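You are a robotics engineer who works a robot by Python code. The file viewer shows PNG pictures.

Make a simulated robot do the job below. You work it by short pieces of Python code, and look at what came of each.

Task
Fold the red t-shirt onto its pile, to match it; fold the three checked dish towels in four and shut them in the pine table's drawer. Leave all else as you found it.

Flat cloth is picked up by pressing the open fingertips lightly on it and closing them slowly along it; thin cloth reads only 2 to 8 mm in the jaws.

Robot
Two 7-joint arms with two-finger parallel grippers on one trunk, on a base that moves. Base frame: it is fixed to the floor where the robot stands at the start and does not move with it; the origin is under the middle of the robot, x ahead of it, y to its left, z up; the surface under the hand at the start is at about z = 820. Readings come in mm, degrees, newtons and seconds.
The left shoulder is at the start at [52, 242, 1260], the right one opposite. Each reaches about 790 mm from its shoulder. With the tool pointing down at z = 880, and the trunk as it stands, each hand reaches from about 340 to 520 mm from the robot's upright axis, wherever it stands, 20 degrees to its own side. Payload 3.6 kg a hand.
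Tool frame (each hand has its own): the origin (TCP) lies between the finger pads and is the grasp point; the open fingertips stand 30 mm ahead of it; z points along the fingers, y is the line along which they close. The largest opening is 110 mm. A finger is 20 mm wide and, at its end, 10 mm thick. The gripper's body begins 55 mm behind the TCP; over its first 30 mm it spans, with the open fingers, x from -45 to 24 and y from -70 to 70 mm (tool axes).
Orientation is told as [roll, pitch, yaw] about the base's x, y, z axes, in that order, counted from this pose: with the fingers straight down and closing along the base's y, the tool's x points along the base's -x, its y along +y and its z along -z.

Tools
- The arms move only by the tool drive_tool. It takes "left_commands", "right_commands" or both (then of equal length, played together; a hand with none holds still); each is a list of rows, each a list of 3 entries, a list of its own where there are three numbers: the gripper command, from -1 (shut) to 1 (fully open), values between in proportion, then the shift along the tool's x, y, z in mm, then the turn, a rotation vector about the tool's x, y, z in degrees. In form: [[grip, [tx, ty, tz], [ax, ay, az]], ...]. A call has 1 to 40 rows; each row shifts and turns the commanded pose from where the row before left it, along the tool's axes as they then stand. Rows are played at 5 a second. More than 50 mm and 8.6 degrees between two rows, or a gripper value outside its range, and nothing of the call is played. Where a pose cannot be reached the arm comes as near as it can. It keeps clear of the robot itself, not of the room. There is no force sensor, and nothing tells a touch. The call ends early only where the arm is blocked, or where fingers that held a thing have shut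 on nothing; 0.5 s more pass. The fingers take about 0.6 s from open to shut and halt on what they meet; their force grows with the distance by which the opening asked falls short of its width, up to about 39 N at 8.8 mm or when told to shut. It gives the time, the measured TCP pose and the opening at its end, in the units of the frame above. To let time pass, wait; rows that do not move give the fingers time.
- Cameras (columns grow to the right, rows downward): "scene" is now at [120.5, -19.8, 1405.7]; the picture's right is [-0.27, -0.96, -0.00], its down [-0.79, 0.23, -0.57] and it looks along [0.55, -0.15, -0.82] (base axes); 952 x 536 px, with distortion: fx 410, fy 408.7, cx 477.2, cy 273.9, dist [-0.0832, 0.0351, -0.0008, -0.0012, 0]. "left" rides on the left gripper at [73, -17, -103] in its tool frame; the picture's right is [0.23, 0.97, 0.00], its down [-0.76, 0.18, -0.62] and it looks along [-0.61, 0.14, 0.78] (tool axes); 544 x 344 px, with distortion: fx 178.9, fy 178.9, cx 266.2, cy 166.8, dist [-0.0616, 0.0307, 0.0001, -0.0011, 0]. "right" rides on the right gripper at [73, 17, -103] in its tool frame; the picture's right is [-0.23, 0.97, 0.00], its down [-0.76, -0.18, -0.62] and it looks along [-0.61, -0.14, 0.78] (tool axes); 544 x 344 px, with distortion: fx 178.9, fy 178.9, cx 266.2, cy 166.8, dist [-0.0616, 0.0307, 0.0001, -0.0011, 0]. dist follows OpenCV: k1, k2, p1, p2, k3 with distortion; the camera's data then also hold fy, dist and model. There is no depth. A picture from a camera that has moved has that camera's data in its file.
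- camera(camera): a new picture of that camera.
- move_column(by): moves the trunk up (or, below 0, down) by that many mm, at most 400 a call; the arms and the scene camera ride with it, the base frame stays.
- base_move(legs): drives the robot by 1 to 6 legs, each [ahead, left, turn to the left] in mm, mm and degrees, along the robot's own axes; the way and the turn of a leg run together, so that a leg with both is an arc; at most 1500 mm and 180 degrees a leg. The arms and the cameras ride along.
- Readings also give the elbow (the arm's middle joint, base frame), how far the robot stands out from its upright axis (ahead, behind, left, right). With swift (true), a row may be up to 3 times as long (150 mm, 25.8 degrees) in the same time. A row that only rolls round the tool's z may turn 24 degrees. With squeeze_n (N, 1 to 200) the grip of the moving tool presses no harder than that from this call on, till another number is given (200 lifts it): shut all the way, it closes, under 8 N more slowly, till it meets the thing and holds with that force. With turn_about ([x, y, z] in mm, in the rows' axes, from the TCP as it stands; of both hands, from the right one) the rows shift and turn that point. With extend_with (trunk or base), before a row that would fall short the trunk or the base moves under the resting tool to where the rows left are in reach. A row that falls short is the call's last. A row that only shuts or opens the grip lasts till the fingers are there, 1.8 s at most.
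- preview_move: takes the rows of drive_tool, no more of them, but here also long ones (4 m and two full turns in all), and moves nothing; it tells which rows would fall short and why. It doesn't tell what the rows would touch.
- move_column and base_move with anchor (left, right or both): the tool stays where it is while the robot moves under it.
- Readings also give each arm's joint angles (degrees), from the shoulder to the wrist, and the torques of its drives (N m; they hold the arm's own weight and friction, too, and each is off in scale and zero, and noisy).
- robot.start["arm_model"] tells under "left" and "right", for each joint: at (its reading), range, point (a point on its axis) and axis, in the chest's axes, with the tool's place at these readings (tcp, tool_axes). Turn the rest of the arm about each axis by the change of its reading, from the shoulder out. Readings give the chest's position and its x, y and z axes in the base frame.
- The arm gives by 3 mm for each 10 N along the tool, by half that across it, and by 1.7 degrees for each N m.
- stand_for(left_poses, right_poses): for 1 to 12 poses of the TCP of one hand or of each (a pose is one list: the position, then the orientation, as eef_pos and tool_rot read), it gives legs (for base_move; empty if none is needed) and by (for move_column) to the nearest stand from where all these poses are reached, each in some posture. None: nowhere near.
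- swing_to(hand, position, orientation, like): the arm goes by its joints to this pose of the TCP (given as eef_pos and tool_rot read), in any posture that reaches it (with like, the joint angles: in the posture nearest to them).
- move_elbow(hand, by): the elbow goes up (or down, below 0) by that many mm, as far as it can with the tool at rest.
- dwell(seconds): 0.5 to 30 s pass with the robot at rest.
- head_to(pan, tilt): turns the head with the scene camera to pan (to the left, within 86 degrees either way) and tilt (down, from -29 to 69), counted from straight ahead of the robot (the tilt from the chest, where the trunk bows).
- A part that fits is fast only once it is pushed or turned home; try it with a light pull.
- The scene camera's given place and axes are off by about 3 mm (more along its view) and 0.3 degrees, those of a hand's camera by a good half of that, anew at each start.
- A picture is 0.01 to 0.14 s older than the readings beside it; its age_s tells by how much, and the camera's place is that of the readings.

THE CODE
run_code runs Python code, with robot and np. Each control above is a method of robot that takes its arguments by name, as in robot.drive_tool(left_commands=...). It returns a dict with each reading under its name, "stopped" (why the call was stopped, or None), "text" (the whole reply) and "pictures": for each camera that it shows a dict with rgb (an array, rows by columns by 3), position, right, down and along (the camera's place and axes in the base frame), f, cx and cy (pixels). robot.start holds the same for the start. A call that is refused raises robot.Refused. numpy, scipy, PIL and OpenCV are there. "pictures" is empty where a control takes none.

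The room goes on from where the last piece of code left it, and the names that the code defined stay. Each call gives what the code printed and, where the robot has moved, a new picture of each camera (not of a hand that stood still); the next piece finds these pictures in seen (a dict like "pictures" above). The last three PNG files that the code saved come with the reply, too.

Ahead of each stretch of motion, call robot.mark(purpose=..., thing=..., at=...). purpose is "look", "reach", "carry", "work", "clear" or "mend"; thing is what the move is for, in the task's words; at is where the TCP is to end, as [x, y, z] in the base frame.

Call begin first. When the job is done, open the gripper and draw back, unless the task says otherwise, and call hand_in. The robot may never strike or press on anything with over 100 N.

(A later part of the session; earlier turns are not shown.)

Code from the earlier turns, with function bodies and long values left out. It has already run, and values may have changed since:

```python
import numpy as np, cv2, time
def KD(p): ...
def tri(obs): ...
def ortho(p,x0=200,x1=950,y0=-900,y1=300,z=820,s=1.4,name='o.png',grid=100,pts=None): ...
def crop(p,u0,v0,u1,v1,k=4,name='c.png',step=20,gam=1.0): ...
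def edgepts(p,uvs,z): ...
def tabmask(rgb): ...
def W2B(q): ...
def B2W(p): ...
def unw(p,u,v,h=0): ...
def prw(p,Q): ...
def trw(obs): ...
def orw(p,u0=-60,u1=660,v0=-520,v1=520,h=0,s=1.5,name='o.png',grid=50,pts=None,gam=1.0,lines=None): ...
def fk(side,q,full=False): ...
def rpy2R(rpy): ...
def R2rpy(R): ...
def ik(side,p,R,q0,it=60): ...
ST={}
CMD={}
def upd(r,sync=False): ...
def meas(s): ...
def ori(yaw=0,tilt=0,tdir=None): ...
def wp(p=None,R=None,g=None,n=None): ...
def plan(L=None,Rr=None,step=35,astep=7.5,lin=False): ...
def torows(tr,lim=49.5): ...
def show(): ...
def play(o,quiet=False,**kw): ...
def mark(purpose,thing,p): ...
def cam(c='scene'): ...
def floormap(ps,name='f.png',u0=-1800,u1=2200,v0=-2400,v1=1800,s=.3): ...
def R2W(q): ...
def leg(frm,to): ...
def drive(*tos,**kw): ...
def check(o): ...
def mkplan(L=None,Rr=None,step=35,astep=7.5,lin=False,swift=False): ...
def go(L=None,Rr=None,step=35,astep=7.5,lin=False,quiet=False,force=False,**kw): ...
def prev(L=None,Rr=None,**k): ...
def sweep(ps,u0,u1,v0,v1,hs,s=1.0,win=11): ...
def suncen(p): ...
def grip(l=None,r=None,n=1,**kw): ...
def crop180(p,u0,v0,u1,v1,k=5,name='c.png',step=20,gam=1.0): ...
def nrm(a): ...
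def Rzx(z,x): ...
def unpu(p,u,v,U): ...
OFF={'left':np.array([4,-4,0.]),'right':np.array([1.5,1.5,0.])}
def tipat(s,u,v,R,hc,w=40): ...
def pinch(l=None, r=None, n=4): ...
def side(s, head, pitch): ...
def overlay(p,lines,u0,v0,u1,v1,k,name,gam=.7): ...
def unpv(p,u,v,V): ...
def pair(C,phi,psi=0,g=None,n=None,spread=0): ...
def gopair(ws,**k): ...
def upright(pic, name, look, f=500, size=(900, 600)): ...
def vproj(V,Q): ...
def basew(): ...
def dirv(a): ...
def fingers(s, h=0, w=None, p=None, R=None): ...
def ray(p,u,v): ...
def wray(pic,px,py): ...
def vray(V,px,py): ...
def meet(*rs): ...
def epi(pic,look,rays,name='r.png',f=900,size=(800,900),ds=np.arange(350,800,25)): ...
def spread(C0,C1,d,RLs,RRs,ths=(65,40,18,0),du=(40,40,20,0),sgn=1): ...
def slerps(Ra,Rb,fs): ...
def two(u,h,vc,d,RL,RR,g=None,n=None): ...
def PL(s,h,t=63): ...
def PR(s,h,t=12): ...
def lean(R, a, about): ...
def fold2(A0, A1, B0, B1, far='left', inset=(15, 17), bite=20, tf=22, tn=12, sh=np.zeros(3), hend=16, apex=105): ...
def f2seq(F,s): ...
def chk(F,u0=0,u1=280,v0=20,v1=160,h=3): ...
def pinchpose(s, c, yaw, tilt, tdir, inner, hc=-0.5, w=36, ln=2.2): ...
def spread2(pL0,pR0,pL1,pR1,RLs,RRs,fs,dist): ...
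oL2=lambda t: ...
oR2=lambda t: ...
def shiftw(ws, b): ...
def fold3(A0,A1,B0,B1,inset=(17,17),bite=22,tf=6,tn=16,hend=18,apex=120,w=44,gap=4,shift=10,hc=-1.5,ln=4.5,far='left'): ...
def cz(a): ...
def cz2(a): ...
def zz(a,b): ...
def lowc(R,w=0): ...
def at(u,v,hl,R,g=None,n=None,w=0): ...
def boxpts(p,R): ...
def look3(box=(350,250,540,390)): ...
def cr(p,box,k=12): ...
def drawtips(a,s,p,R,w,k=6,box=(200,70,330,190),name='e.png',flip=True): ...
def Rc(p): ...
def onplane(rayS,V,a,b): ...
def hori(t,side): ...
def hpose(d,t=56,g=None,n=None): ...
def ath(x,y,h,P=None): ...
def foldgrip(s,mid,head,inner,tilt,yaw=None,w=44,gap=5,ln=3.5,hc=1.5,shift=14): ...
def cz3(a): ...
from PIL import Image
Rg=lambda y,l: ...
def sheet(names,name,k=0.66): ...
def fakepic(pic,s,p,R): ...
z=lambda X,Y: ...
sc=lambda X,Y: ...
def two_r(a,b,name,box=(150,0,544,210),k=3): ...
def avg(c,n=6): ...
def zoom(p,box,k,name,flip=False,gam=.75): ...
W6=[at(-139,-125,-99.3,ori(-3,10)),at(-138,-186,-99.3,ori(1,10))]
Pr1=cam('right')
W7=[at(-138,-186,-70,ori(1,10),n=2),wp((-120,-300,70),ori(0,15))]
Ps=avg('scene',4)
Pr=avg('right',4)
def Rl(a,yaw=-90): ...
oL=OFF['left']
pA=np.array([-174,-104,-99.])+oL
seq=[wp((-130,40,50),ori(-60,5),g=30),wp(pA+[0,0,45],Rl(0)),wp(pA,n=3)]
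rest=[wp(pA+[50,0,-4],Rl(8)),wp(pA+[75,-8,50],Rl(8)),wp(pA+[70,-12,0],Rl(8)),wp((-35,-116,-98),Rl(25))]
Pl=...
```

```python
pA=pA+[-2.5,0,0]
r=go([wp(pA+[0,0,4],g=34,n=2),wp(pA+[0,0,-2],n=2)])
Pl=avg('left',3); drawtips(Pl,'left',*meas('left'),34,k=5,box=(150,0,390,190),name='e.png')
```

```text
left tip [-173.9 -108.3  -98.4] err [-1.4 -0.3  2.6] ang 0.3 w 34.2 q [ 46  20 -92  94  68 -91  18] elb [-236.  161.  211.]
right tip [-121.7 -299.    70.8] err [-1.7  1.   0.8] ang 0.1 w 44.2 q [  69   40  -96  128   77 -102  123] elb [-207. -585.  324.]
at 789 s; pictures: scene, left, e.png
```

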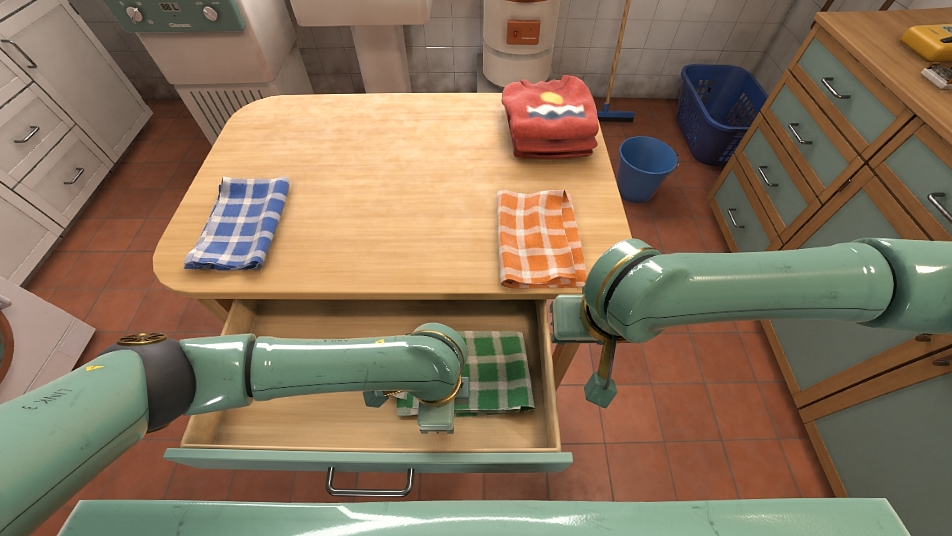

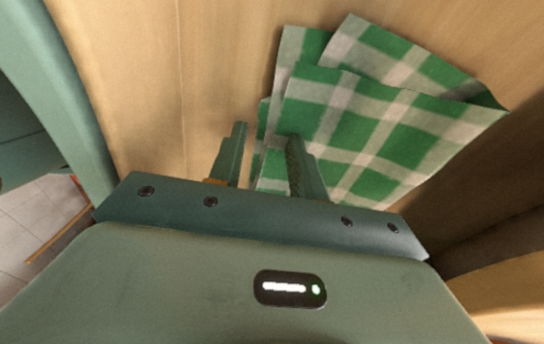

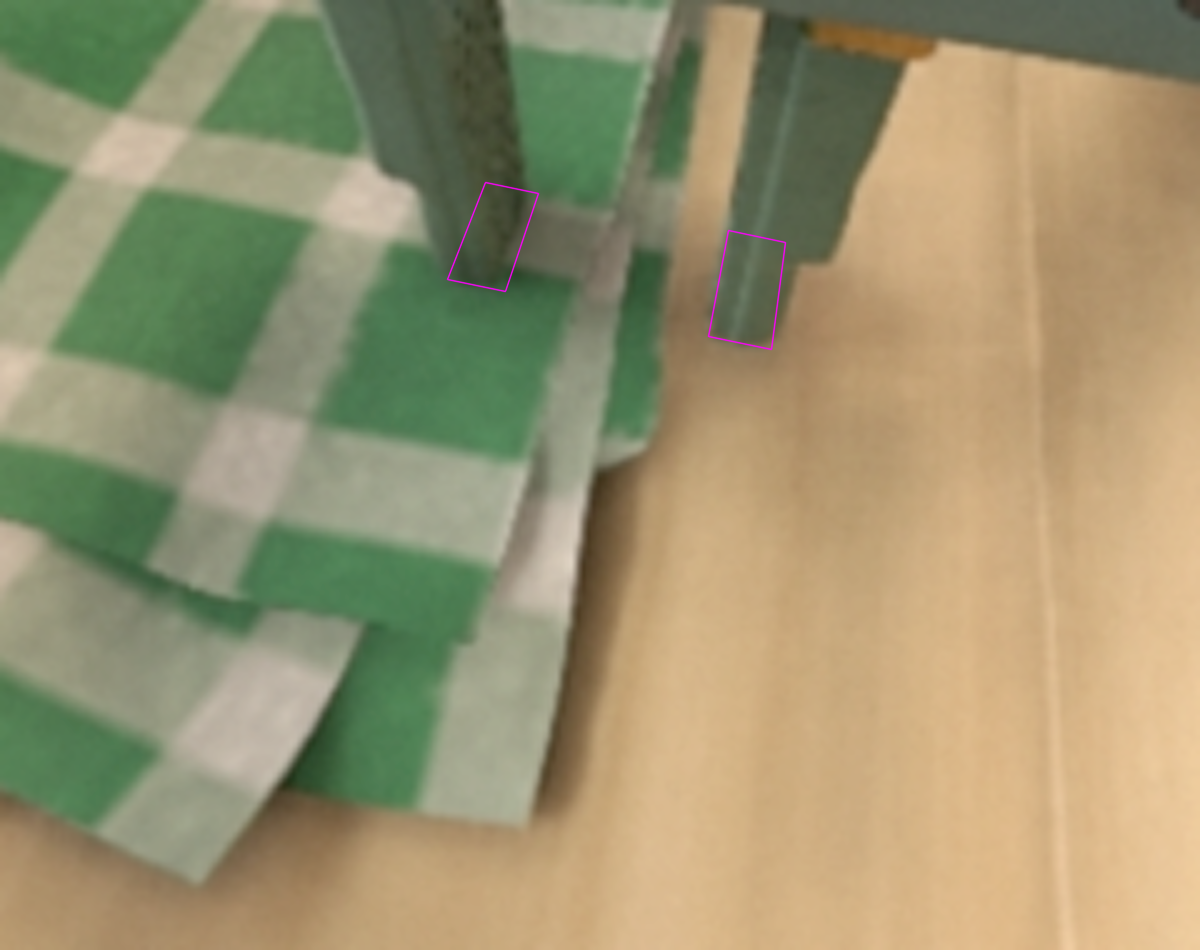

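```python
pB=pA+[50,0,-5.3]
r=go([wp(pB,Rl(10),n=5)])
Pl=avg('left',3); drawtips(Pl,'left',*meas('left'),34,k=5,box=(150,0,390,190),name='e.png')
```

```text
left tip [-130.4 -107.5  -98.6] err [-7.9  0.5  5.7] ang 1.5 w 35.6 q [ 46  20 -92  92  60 -88  17] elb [-233.  157.  213.]
right tip [-122.8 -298.9   70.9] err [-2.8  1.1  0.9] ang 0.2 w 44.2 q [  69   40  -96  128   77 -102  123] elb [-207. -585.  323.]
at 791 s; pictures: scene, left, e.png
```

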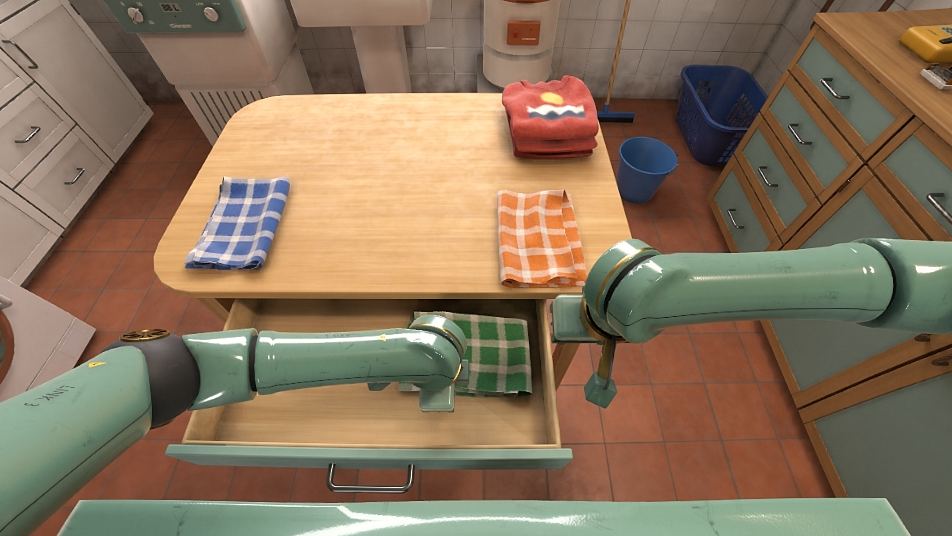

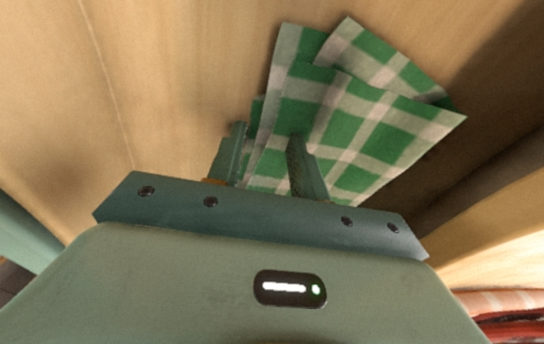

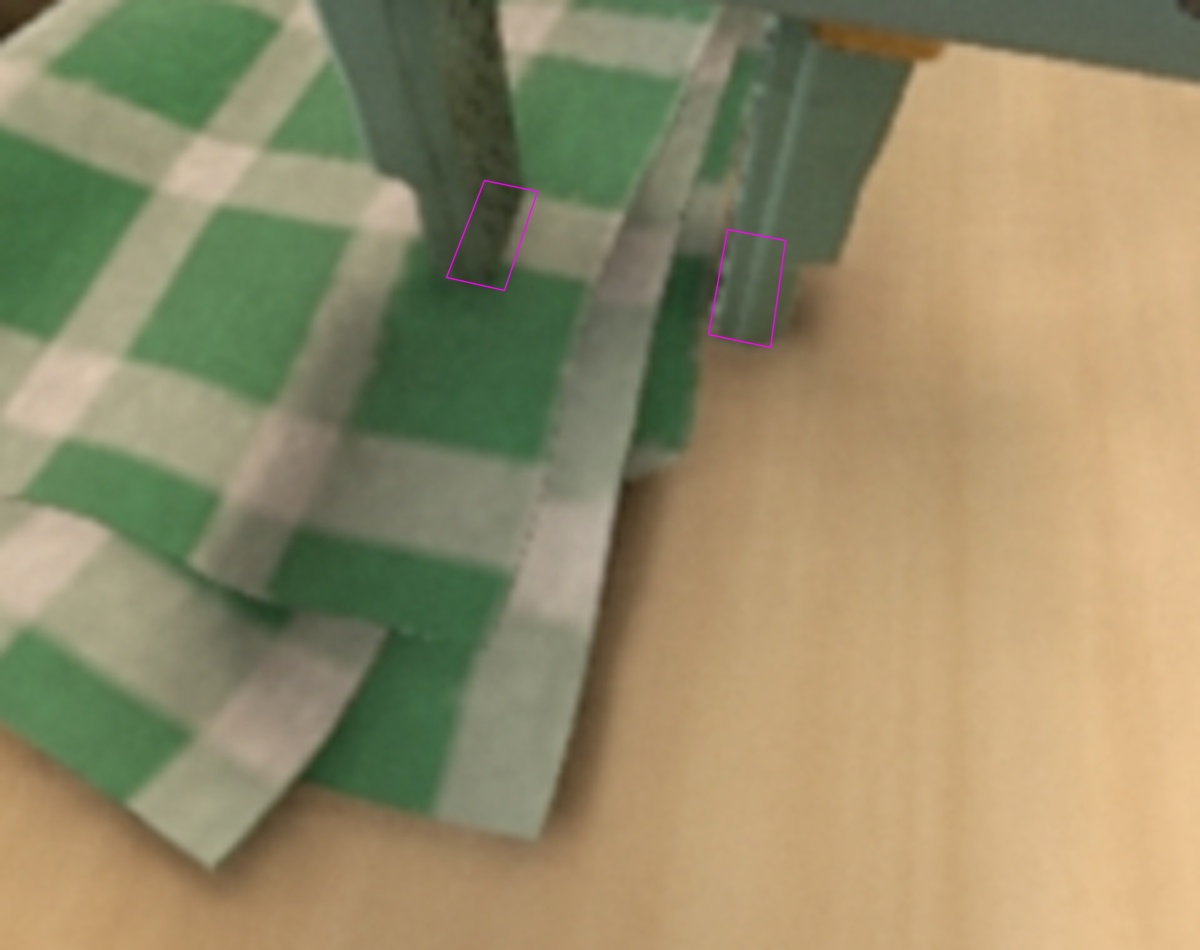

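```python
pB=np.array([-129,-108,-102.2]); pC=pB+[13,0,1.2]
r=go([wp(pB+[-2,0,0.5],Rl(6),n=2),wp(pC,g=0,n=6),wp(pC,n=1)],lin=True)
if ST['left_width']>0.8:
    r=go([wp(pC+[16,-6,52],n=5)])
Pl=avg('left',3); Ps=avg('scene',3); Pr=avg('right',3)
zoom(Pl,(150,0,400,200),5,'e.png',True)
zoom(Ps,(370,290,550,420),6,'c.png')
zoom(Pr,(280,0,520,130),5,'r.png',True)
```

```text
left tip [-118.  -109.4  -95. ] err [-2.  -1.4  6. ] ang 0.4 w 6.5 q [ 48  19 -90  89  64 -87  14] elb [-226.  153.  217.]
right tip [-122.5 -299.3   71. ] err [-2.5  0.7  1. ] ang 0.1 w 44.2 q [  69   40  -96  128   77 -102  123] elb [-207. -585.  323.]
left tip [-101.1 -113.7  -46.6] err [-1.1  0.3  2.4] ang 0.3 w 2.6 q [ 53  20 -88  94  72 -96  17] elb [-208.  156.  236.]
right tip [-121.8 -299.1   70.7] err [-1.8  0.9  0.7] ang 0.1 w 44.2 q [  69   40  -96  128   77 -102  123] elb [-207. -585.  324.]
at 794 s; pictures: scene, left, e.png, c.png, r.png
```

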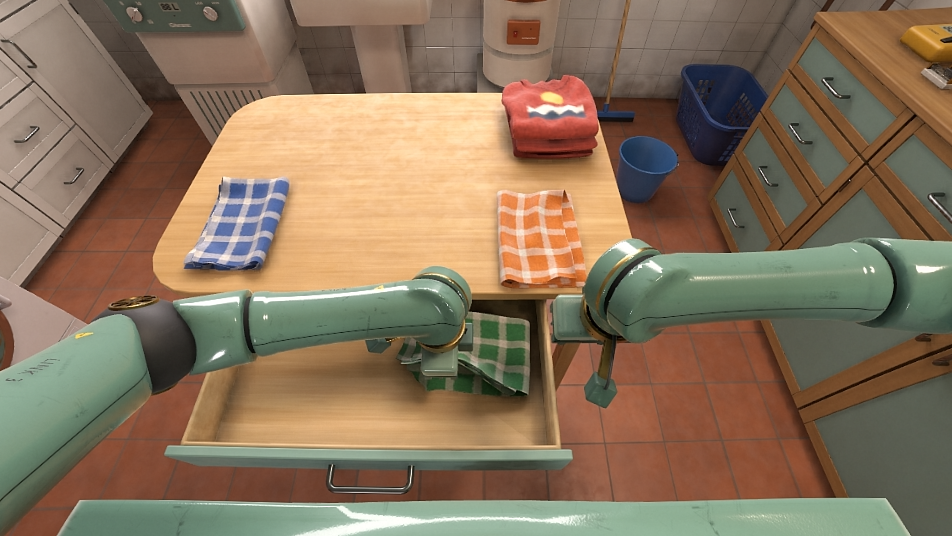

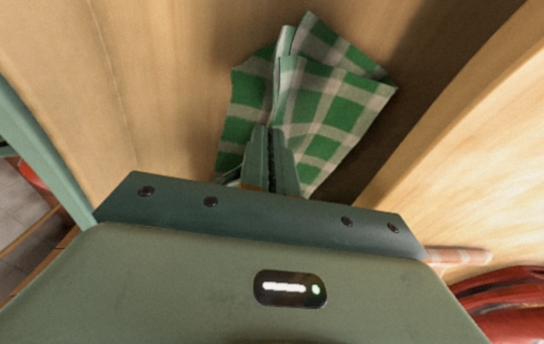

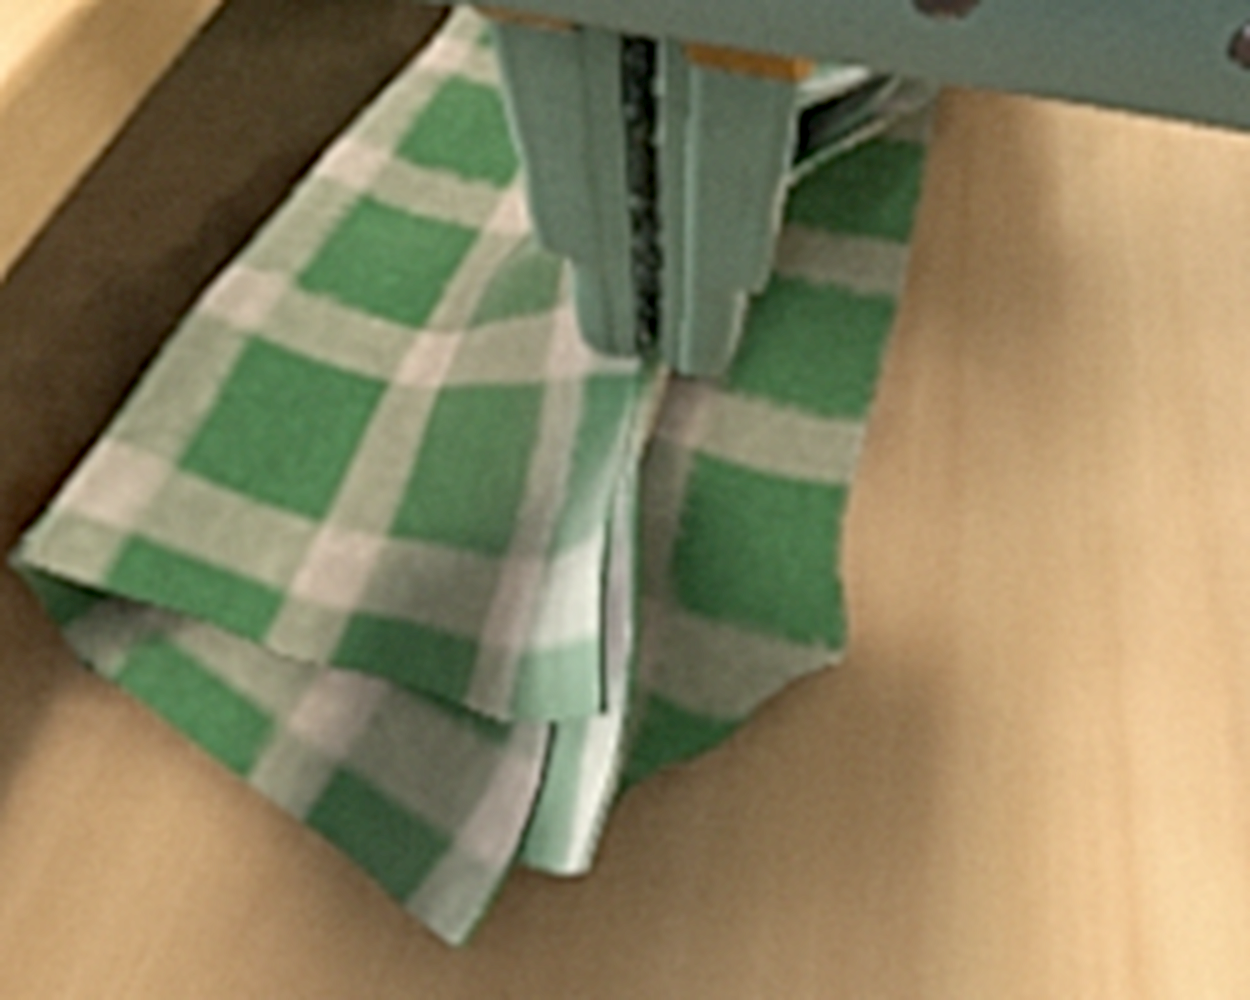

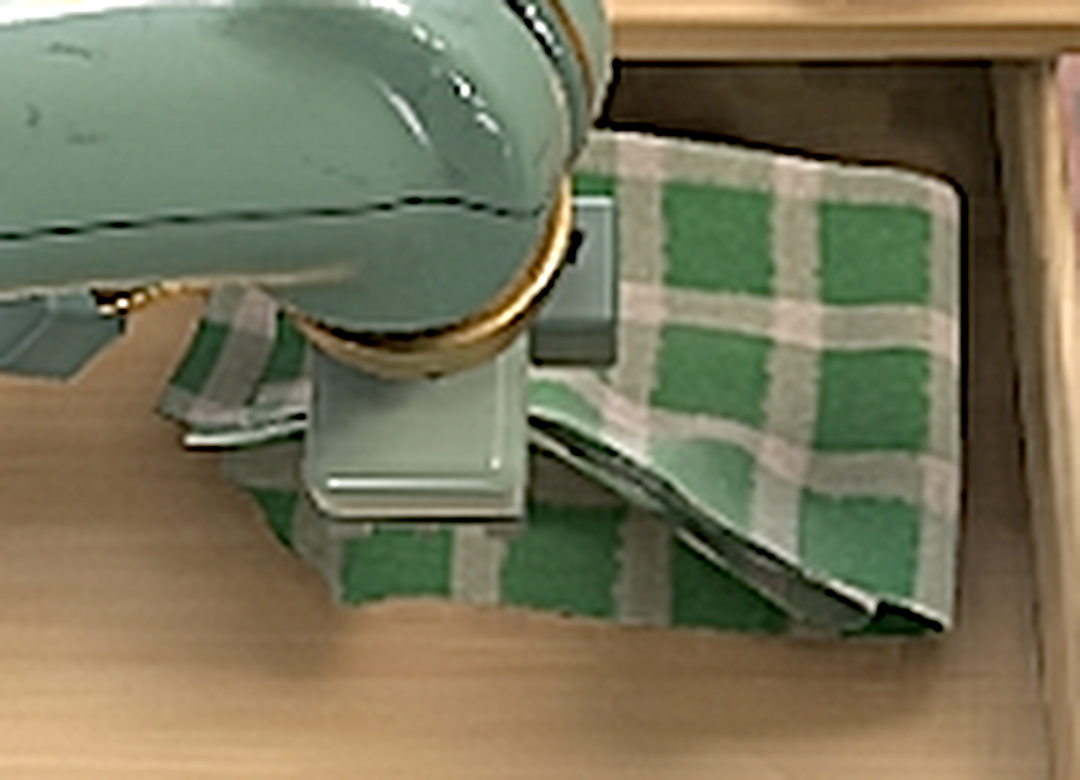

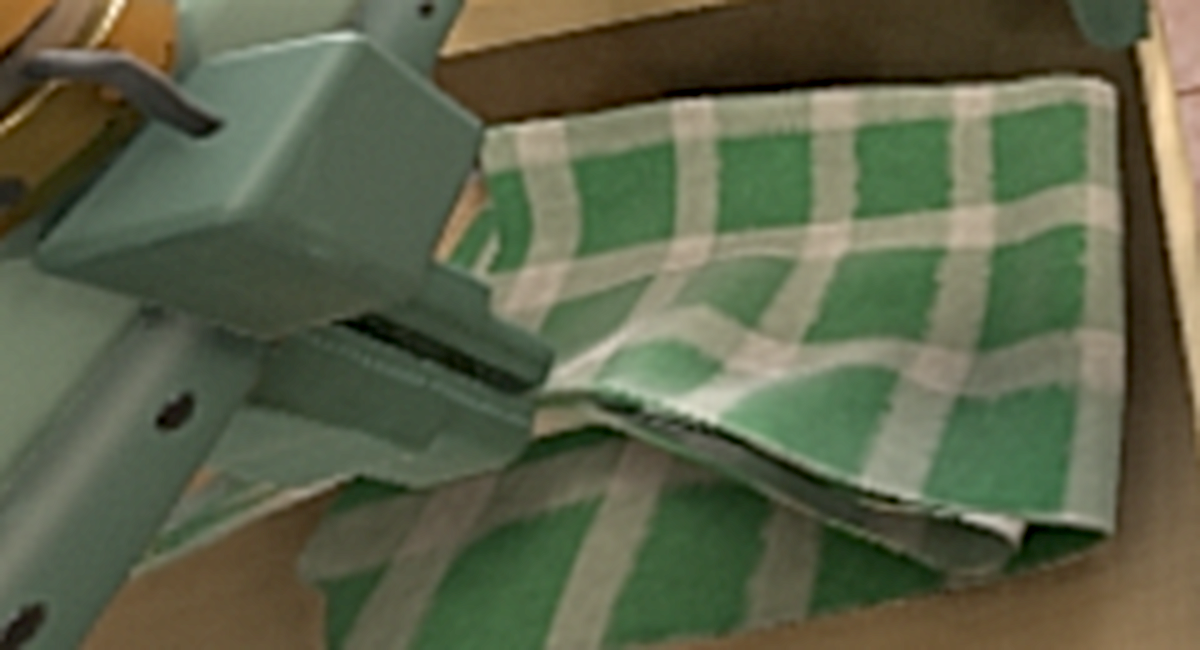

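```python
W8=[wp((-112,-110,-70),Rl(10),n=3),wp((-122,-109,-90),Rl(14),n=3),wp((-133,-109,-90),g=26,n=3),wp((-142,-108,-62),n=2),wp((-120,-20,50),ori(-60,8),g=34),wp((-40,200,110),ori(-10,25),g=44)]
mark('clear','green dish towel',W8[-1]['p'])
r=go(W8,step=42,astep=8.4)
Ps=avg('scene',4)
_=orw(Ps,-190,50,-290,30,h=-100,s=4,name='p.png')
_=orw(Ps,0,300,170,400,h=8,s=3.5,name='o.png')
_=orw(Ps,-20,280,-400,-170,h=8,s=3.5,name='a.png')
```

```text
left tip [-41.  200.1 111.7] err [-1.   0.1  1.7] ang 0.4 w 42.9 q [ 46  78 -62 119  75 -66  54] elb [-364.  379.  383.]
right tip [-121.8 -299.3   70.6] err [-1.8  0.7  0.6] ang 0.1 w 44.2 q [  69   40  -96  128   77 -102  123] elb [-207. -585.  323.]
at 799 s; pictures: scene, left, p.png, o.png, a.png
```

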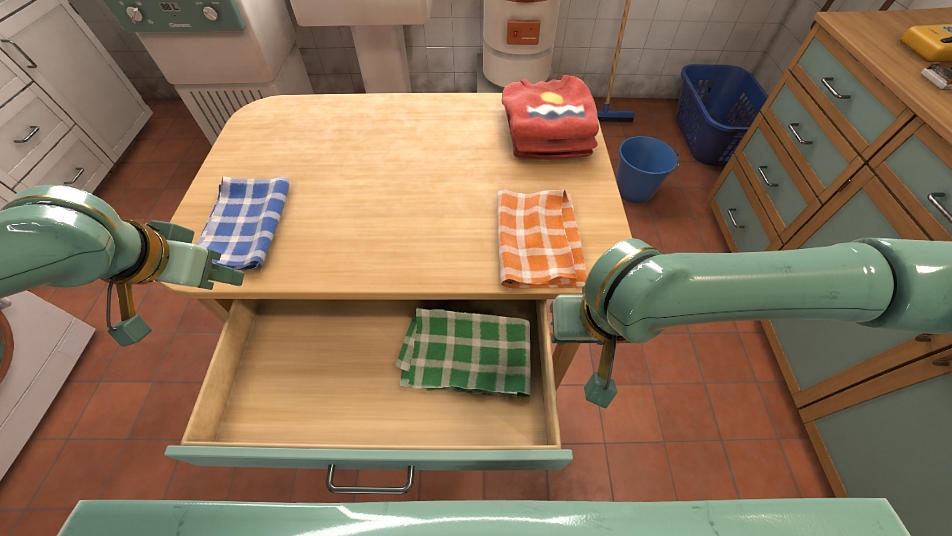

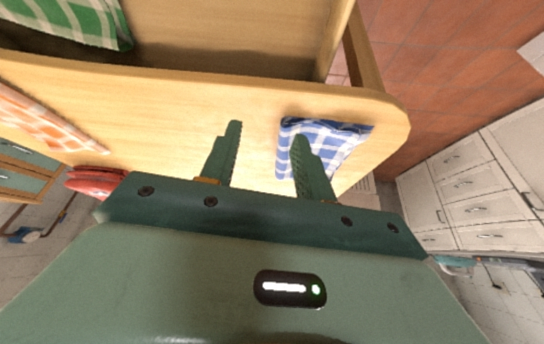

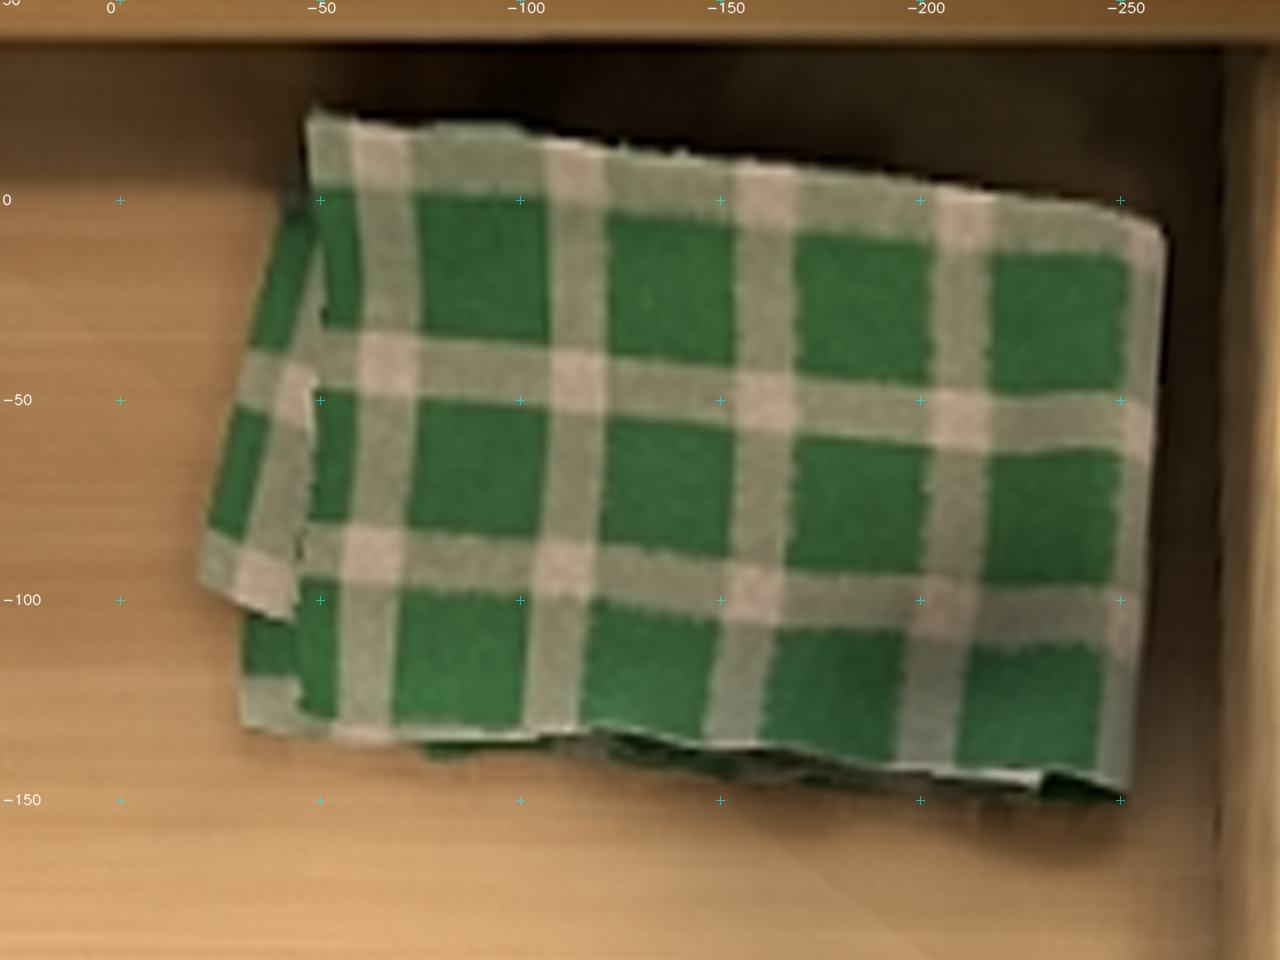

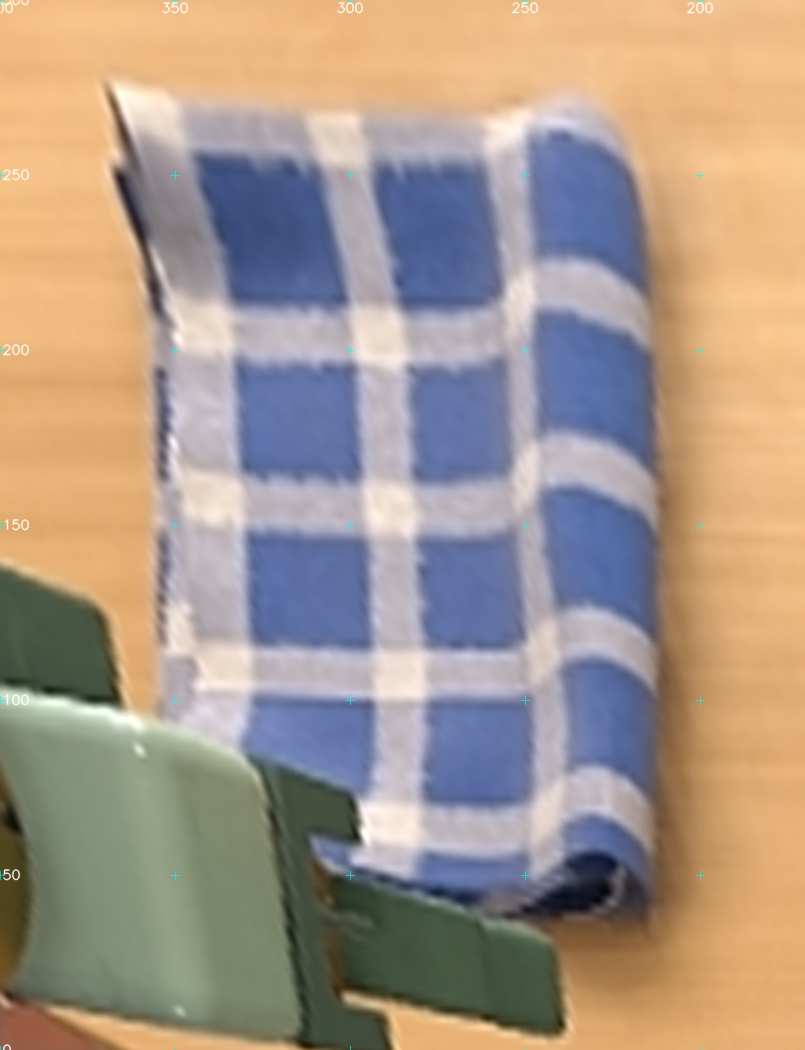

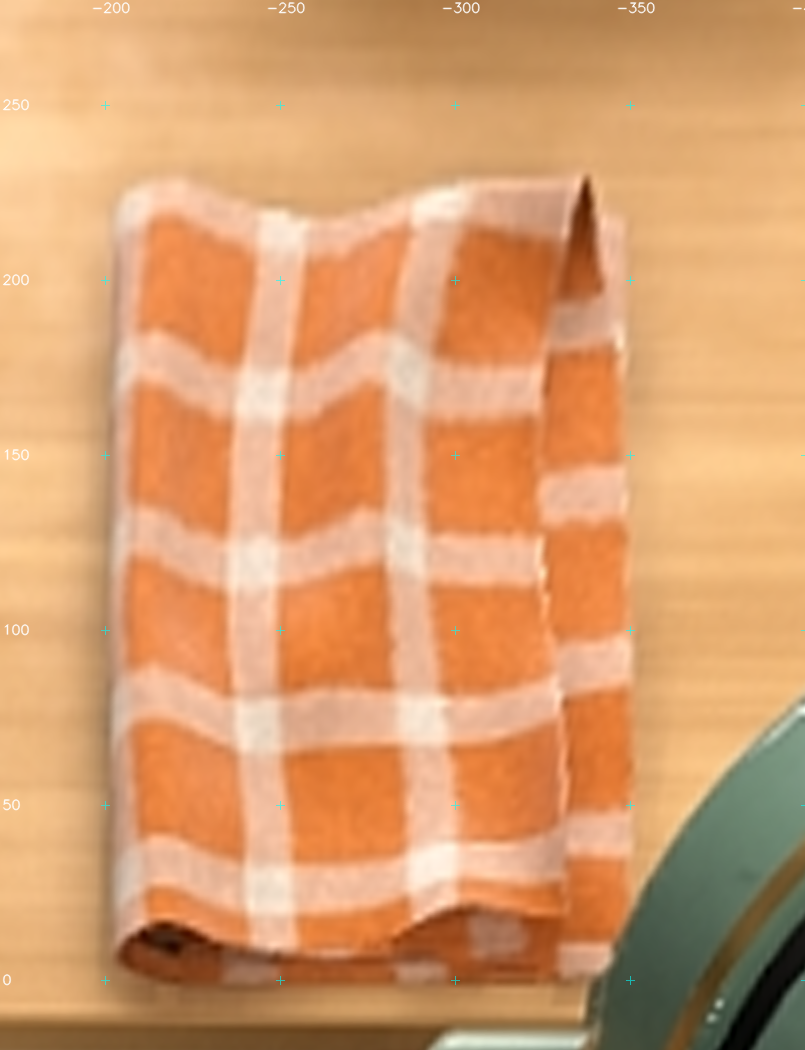

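```python
W9=[wp((-118,-190,10),ori(-4,15),g=66),at(-113,-140,-68,ori(-4,15)),at(-113,-140,-99,ori(-4,15),n=3)]
W10=[at(-70,-139,-99,ori(-2,24),n=3),at(-22,-138,-99,ori(0,35),n=4)]
W11=[at(-30,-138,-72,ori(0,35),n=2),wp((-75,-190,40),ori(0,28))]
if prev(None,W9+W10+W11):
    mark('reach','green dish towel',W9[-1]['p'])
    r=go(None,W9,step=40)
    e=(meas('right')[0]-CMD['right']['p'])[2]; print(e)
    if 1.3<e<4:
        mark('work','green dish towel',W10[-1]['p'])
        r=go(None,W10)
    Pr=avg('right',2); zoom(Pr,(100,0,544,210),3,'e.png',True)
```

```text
23 rows: every row is in reach
left tip [-41.6 200.  111.9] err [-1.6 -0.   1.9] ang 0.4 w 42.9 q [ 46  78 -62 119  75 -66  54] elb [-362.  379.  383.]
right tip [-114.1 -139.6  -94.5] err [-1.1  0.4  2. ] ang 0.3 w 66.1 q [  53    4 -102   80   58  -87  121] elb [-206. -401.  226.]
1.9614910911271153
left tip [-41.3 200.2 111.7] err [-1.3  0.2  1.7] ang 0.5 w 42.9 q [ 46  78 -62 119  75 -66  55] elb [-362.  379.  383.]
right tip [ -24.2 -136.4  -90.9] err [-2.2  1.6  2.3] ang 0.2 w 66.2 q [  54    1 -106   70   36  -77  122] elb [-204. -385.  230.]
at 803 s; pictures: scene, right, e.png
```

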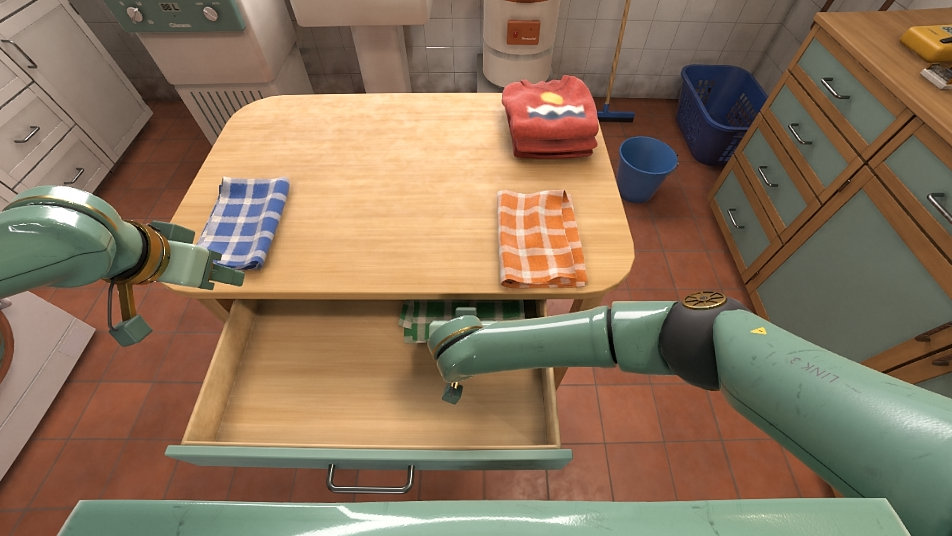

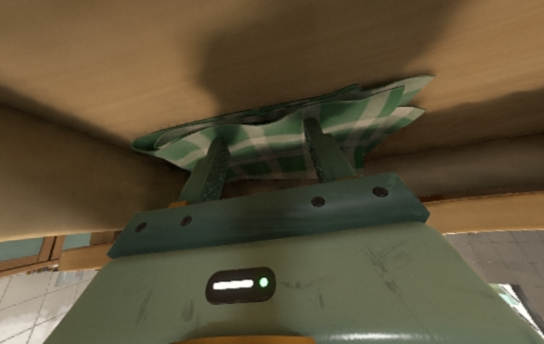

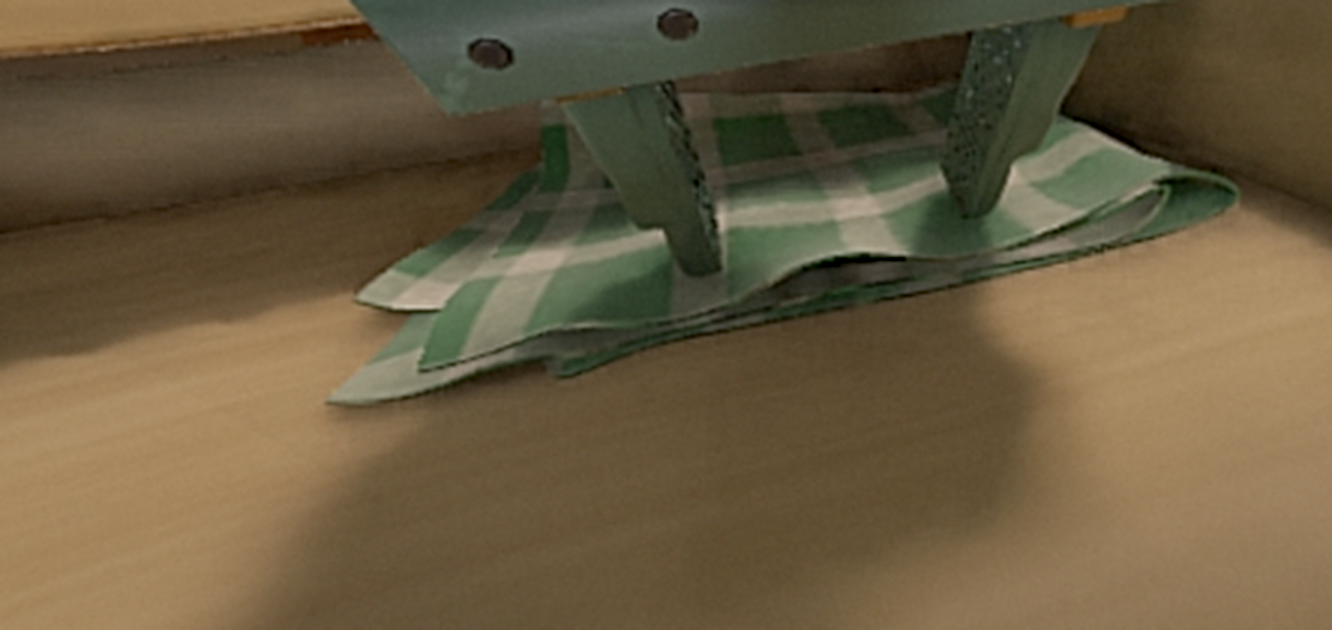

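```python
oR=OFF['right']; T=25
bL=np.array([153,296])+oL[:2]; bR=np.array([113,-278])+oR[:2]
L1=[wp((-20,215,112),ori(-8,T),g=48,n=2),wp((60,265,85),ori(-3,T),g=60),at(*bL,45,ori(0,T)),at(*bL,4,ori(0,T),n=3)]
R1=[at(-30,-138,-72,ori(0,35),n=2),wp((-60,-205,50),ori(0,30),g=58),at(*bR,45,ori(0,T),g=50),at(*bR,4,ori(0,T),n=3)]
R1.insert(2,wp((40,-260,65),ori(0,27))); L1.insert(2,wp((120,285,62),ori(-1,T)))
L2=[at(150,215,3,ori(-45,T)),at(124,131,3,ori(-90,T))]
R2=[at(135,-225,3,ori(45,T)),at(118,-150,3,ori(90,T))]
L3=[wp((60,131,25),ori(-90,T)),wp((-160,131,-80),ori(-90,T))]
R3=[wp((60,-150,25),ori(90,T)),wp((-210,-150,-80),ori(90,T))]
ok=prev(L1+L2+L3,R1+R2+R3,step=48,astep=8.4)
```

```text
38 rows: left hand would fall short: row 24, 25, 26, 27, 28 (row 24: the arm is stretched; short by 17.0 mm and 7.0 degrees; another posture of the arm reaches the last pose; with extend_with the robot looks for a place from which the rows are in reach)
right hand would fall short: row 27, 28 (row 27: the arm is stretched; short by 11.0 mm and 7.0 degrees; another posture of the arm reaches the last pose; with extend_with the robot looks for a place from which the rows are in reach)
at 803 s; pictures: scene
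```

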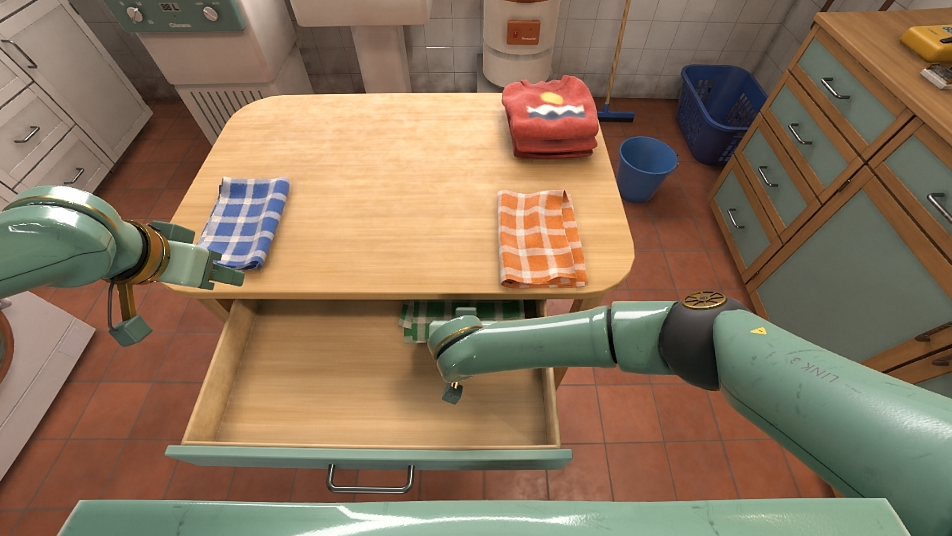

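```python
L1=[wp((-20,215,112),ori(-4,T),g=48,n=2),wp((60,260,85),ori(12,T),g=64),wp((120,285,62),ori(24,T)),at(*bL,42,ori(30,T)),at(*bL,4.5,ori(30,T),n=3)]
R1=[at(-30,-138,-72,ori(0,35),n=2),wp((-60,-205,50),ori(-8,30),g=58),wp((40,-260,65),ori(-20,27)),at(*bR,42,ori(-30,T),g=56),at(*bR,4.5,ori(-30,T),n=3)]
L2=[at(150,215,3,ori(-15,T)),at(124,131,3,ori(-60,T))]
R2=[at(130,-222,3,ori(15,T)),at(116,-150,3,ori(60,T))]
if prev(L1+L2+L3,R1+R2+R3,step=48,astep=8.4):
    mark('reach','blue and orange dish towels',L1[-1]['p'])
    r=go(L1,R1,step=42)
    Ps=cam('scene'); Pl=cam('left'); Pr=cam('right')
    zoom(Pl,(100,0,444,210),3,'l.png',True); zoom(Pr,(100,0,444,210),3,'r.png',True)
```

```text
41 rows: every row is in reach
left tip [156.2 291.7   9.7] err [-0.8 -0.3  1. ] ang 0.4 w 64.4 q [ 60  34 -59  42  65 -64  57] elb [-202.  234.  297.]
right tip [ 113.6 -276.1    9.2] err [-0.9  0.4  0.5] ang 0.1 w 54.3 q [ 65  10 -84  60  64 -88 114] elb [-161. -428.  289.]
at 807 s; pictures: scene, right, left, l.png, r.png
```

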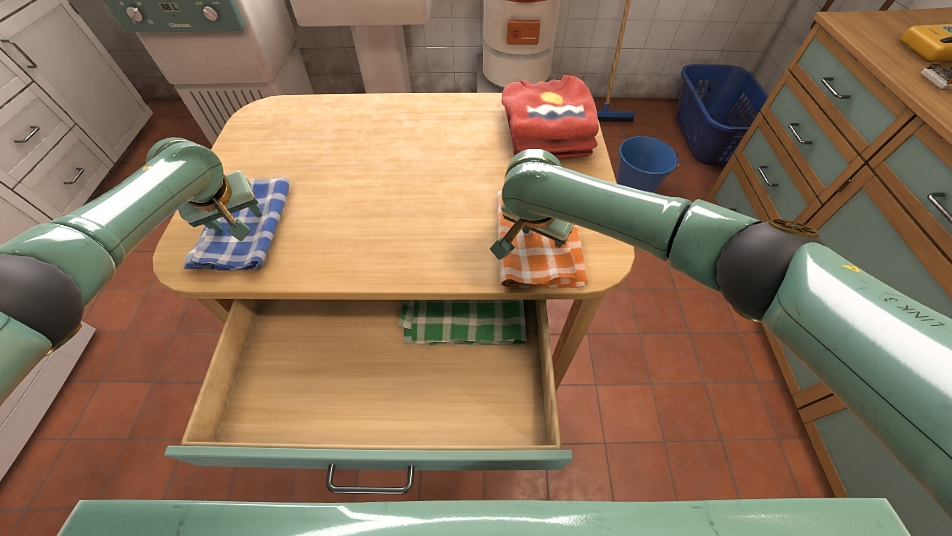

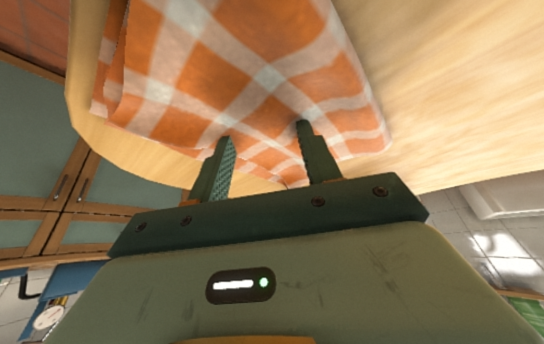

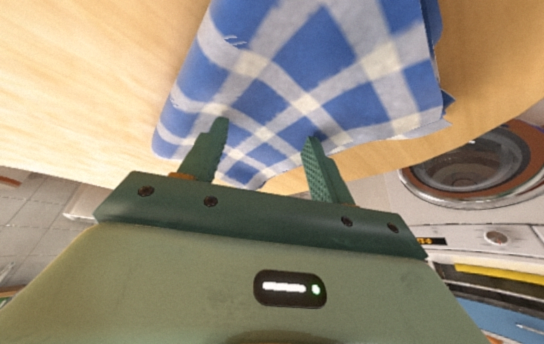

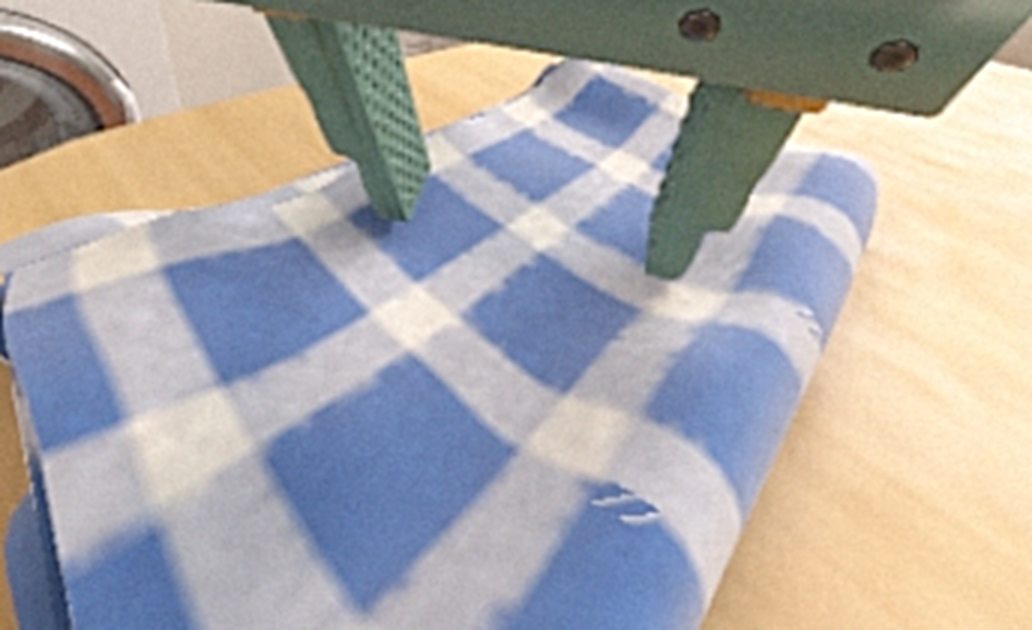

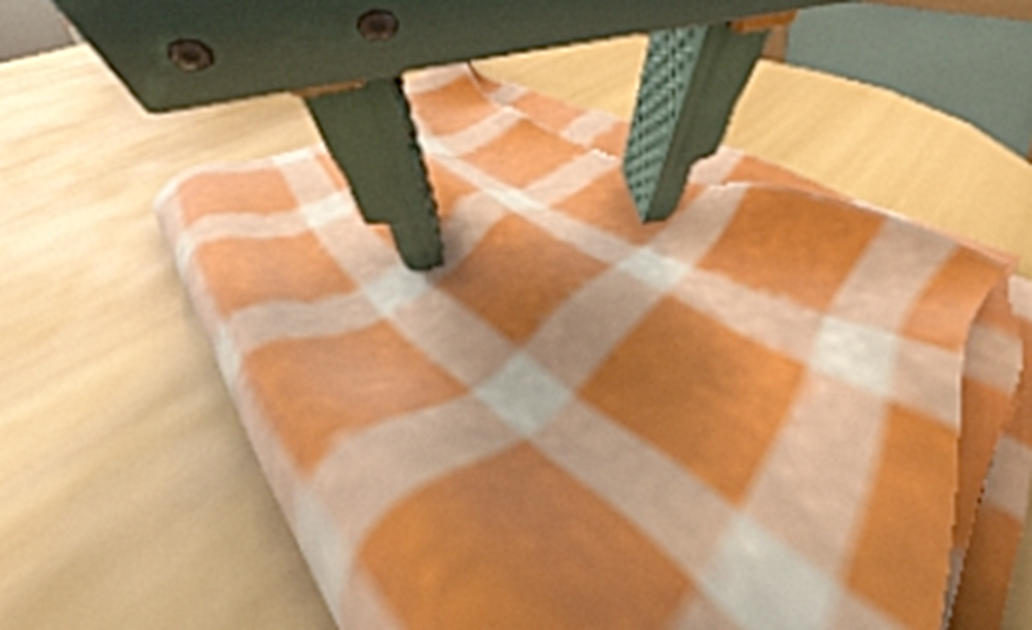

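```python
def herr(s): return (meas(s)[0]-CMD[s]['p'])[2]
hl,hr=1.5,1.5
r=go([at(*bL,hl,ori(30,T),n=2)],[at(*bR,hr,ori(-30,T),n=2)])
print(herr('left'),herr('right'))
```

```text
left tip [156.8 292.    8. ] err [-0.2 -0.   2.2] ang 0.4 w 64.4 q [ 60  34 -59  40  65 -63  57] elb [-200.  232.  297.]
right tip [ 113.  -276.     8.5] err [-1.5  0.5  2.7] ang 0.2 w 54.3 q [ 65  10 -84  59  64 -88 114] elb [-161. -428.  289.]
2.2293779029731446 2.7290471525142515
at 808 s; pictures: scene
```

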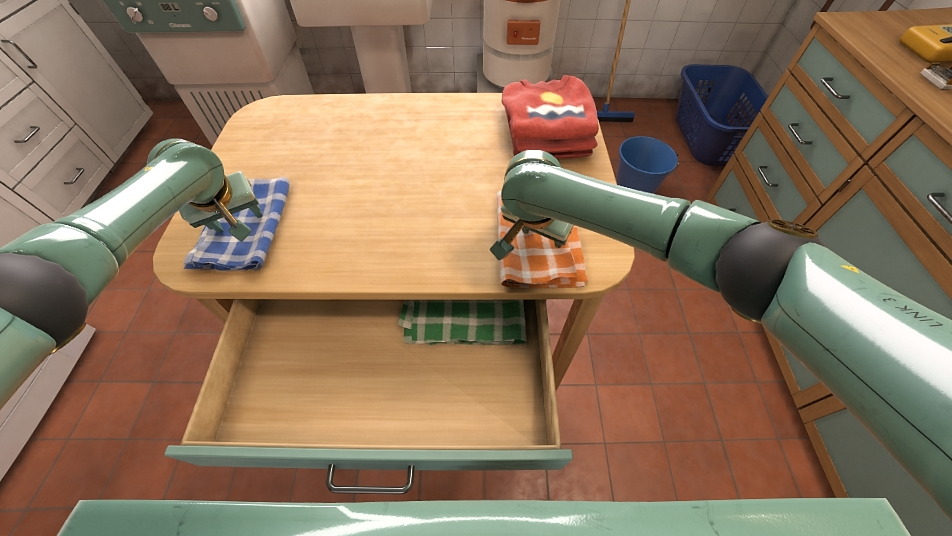

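```python
hl,hr=0.8,1.5
L2=[at(152,215,hl,ori(-15,T)),at(122,133,hl,ori(-60,T))]
R2=[at(130,-222,hr,ori(15,T)),at(112,-149,hr,ori(60,T))]
mark('carry','blue and orange dish towels',L2[-1]['p'])
r=go(L2,R2,step=30,astep=6.5)
Ps=avg('scene',3); Pl=cam('left'); Pr=cam('right')
_=orw(Ps,-20,260,-300,300,h=8,s=2.6,name='p.png')
zoom(Pl,(60,0,484,210),3,'l.png',True); zoom(Pr,(60,0,484,210),3,'r.png',True)
```

```text
left tip [121.1 133.2   8.2] err [-0.9  0.2  3.1] ang 0.5 w 64.3 q [ 57  33 -54  47 101 -74 -39] elb [-206.  228.  283.]
right tip [ 110.9 -148.8    8. ] err [-1.1  0.2  2.3] ang 0.5 w 54.2 q [ 66   3 -79  45  88 -61  -6] elb [-159. -395.  293.]
at 811 s; pictures: scene, right, left, p.png, l.png, r.png
```

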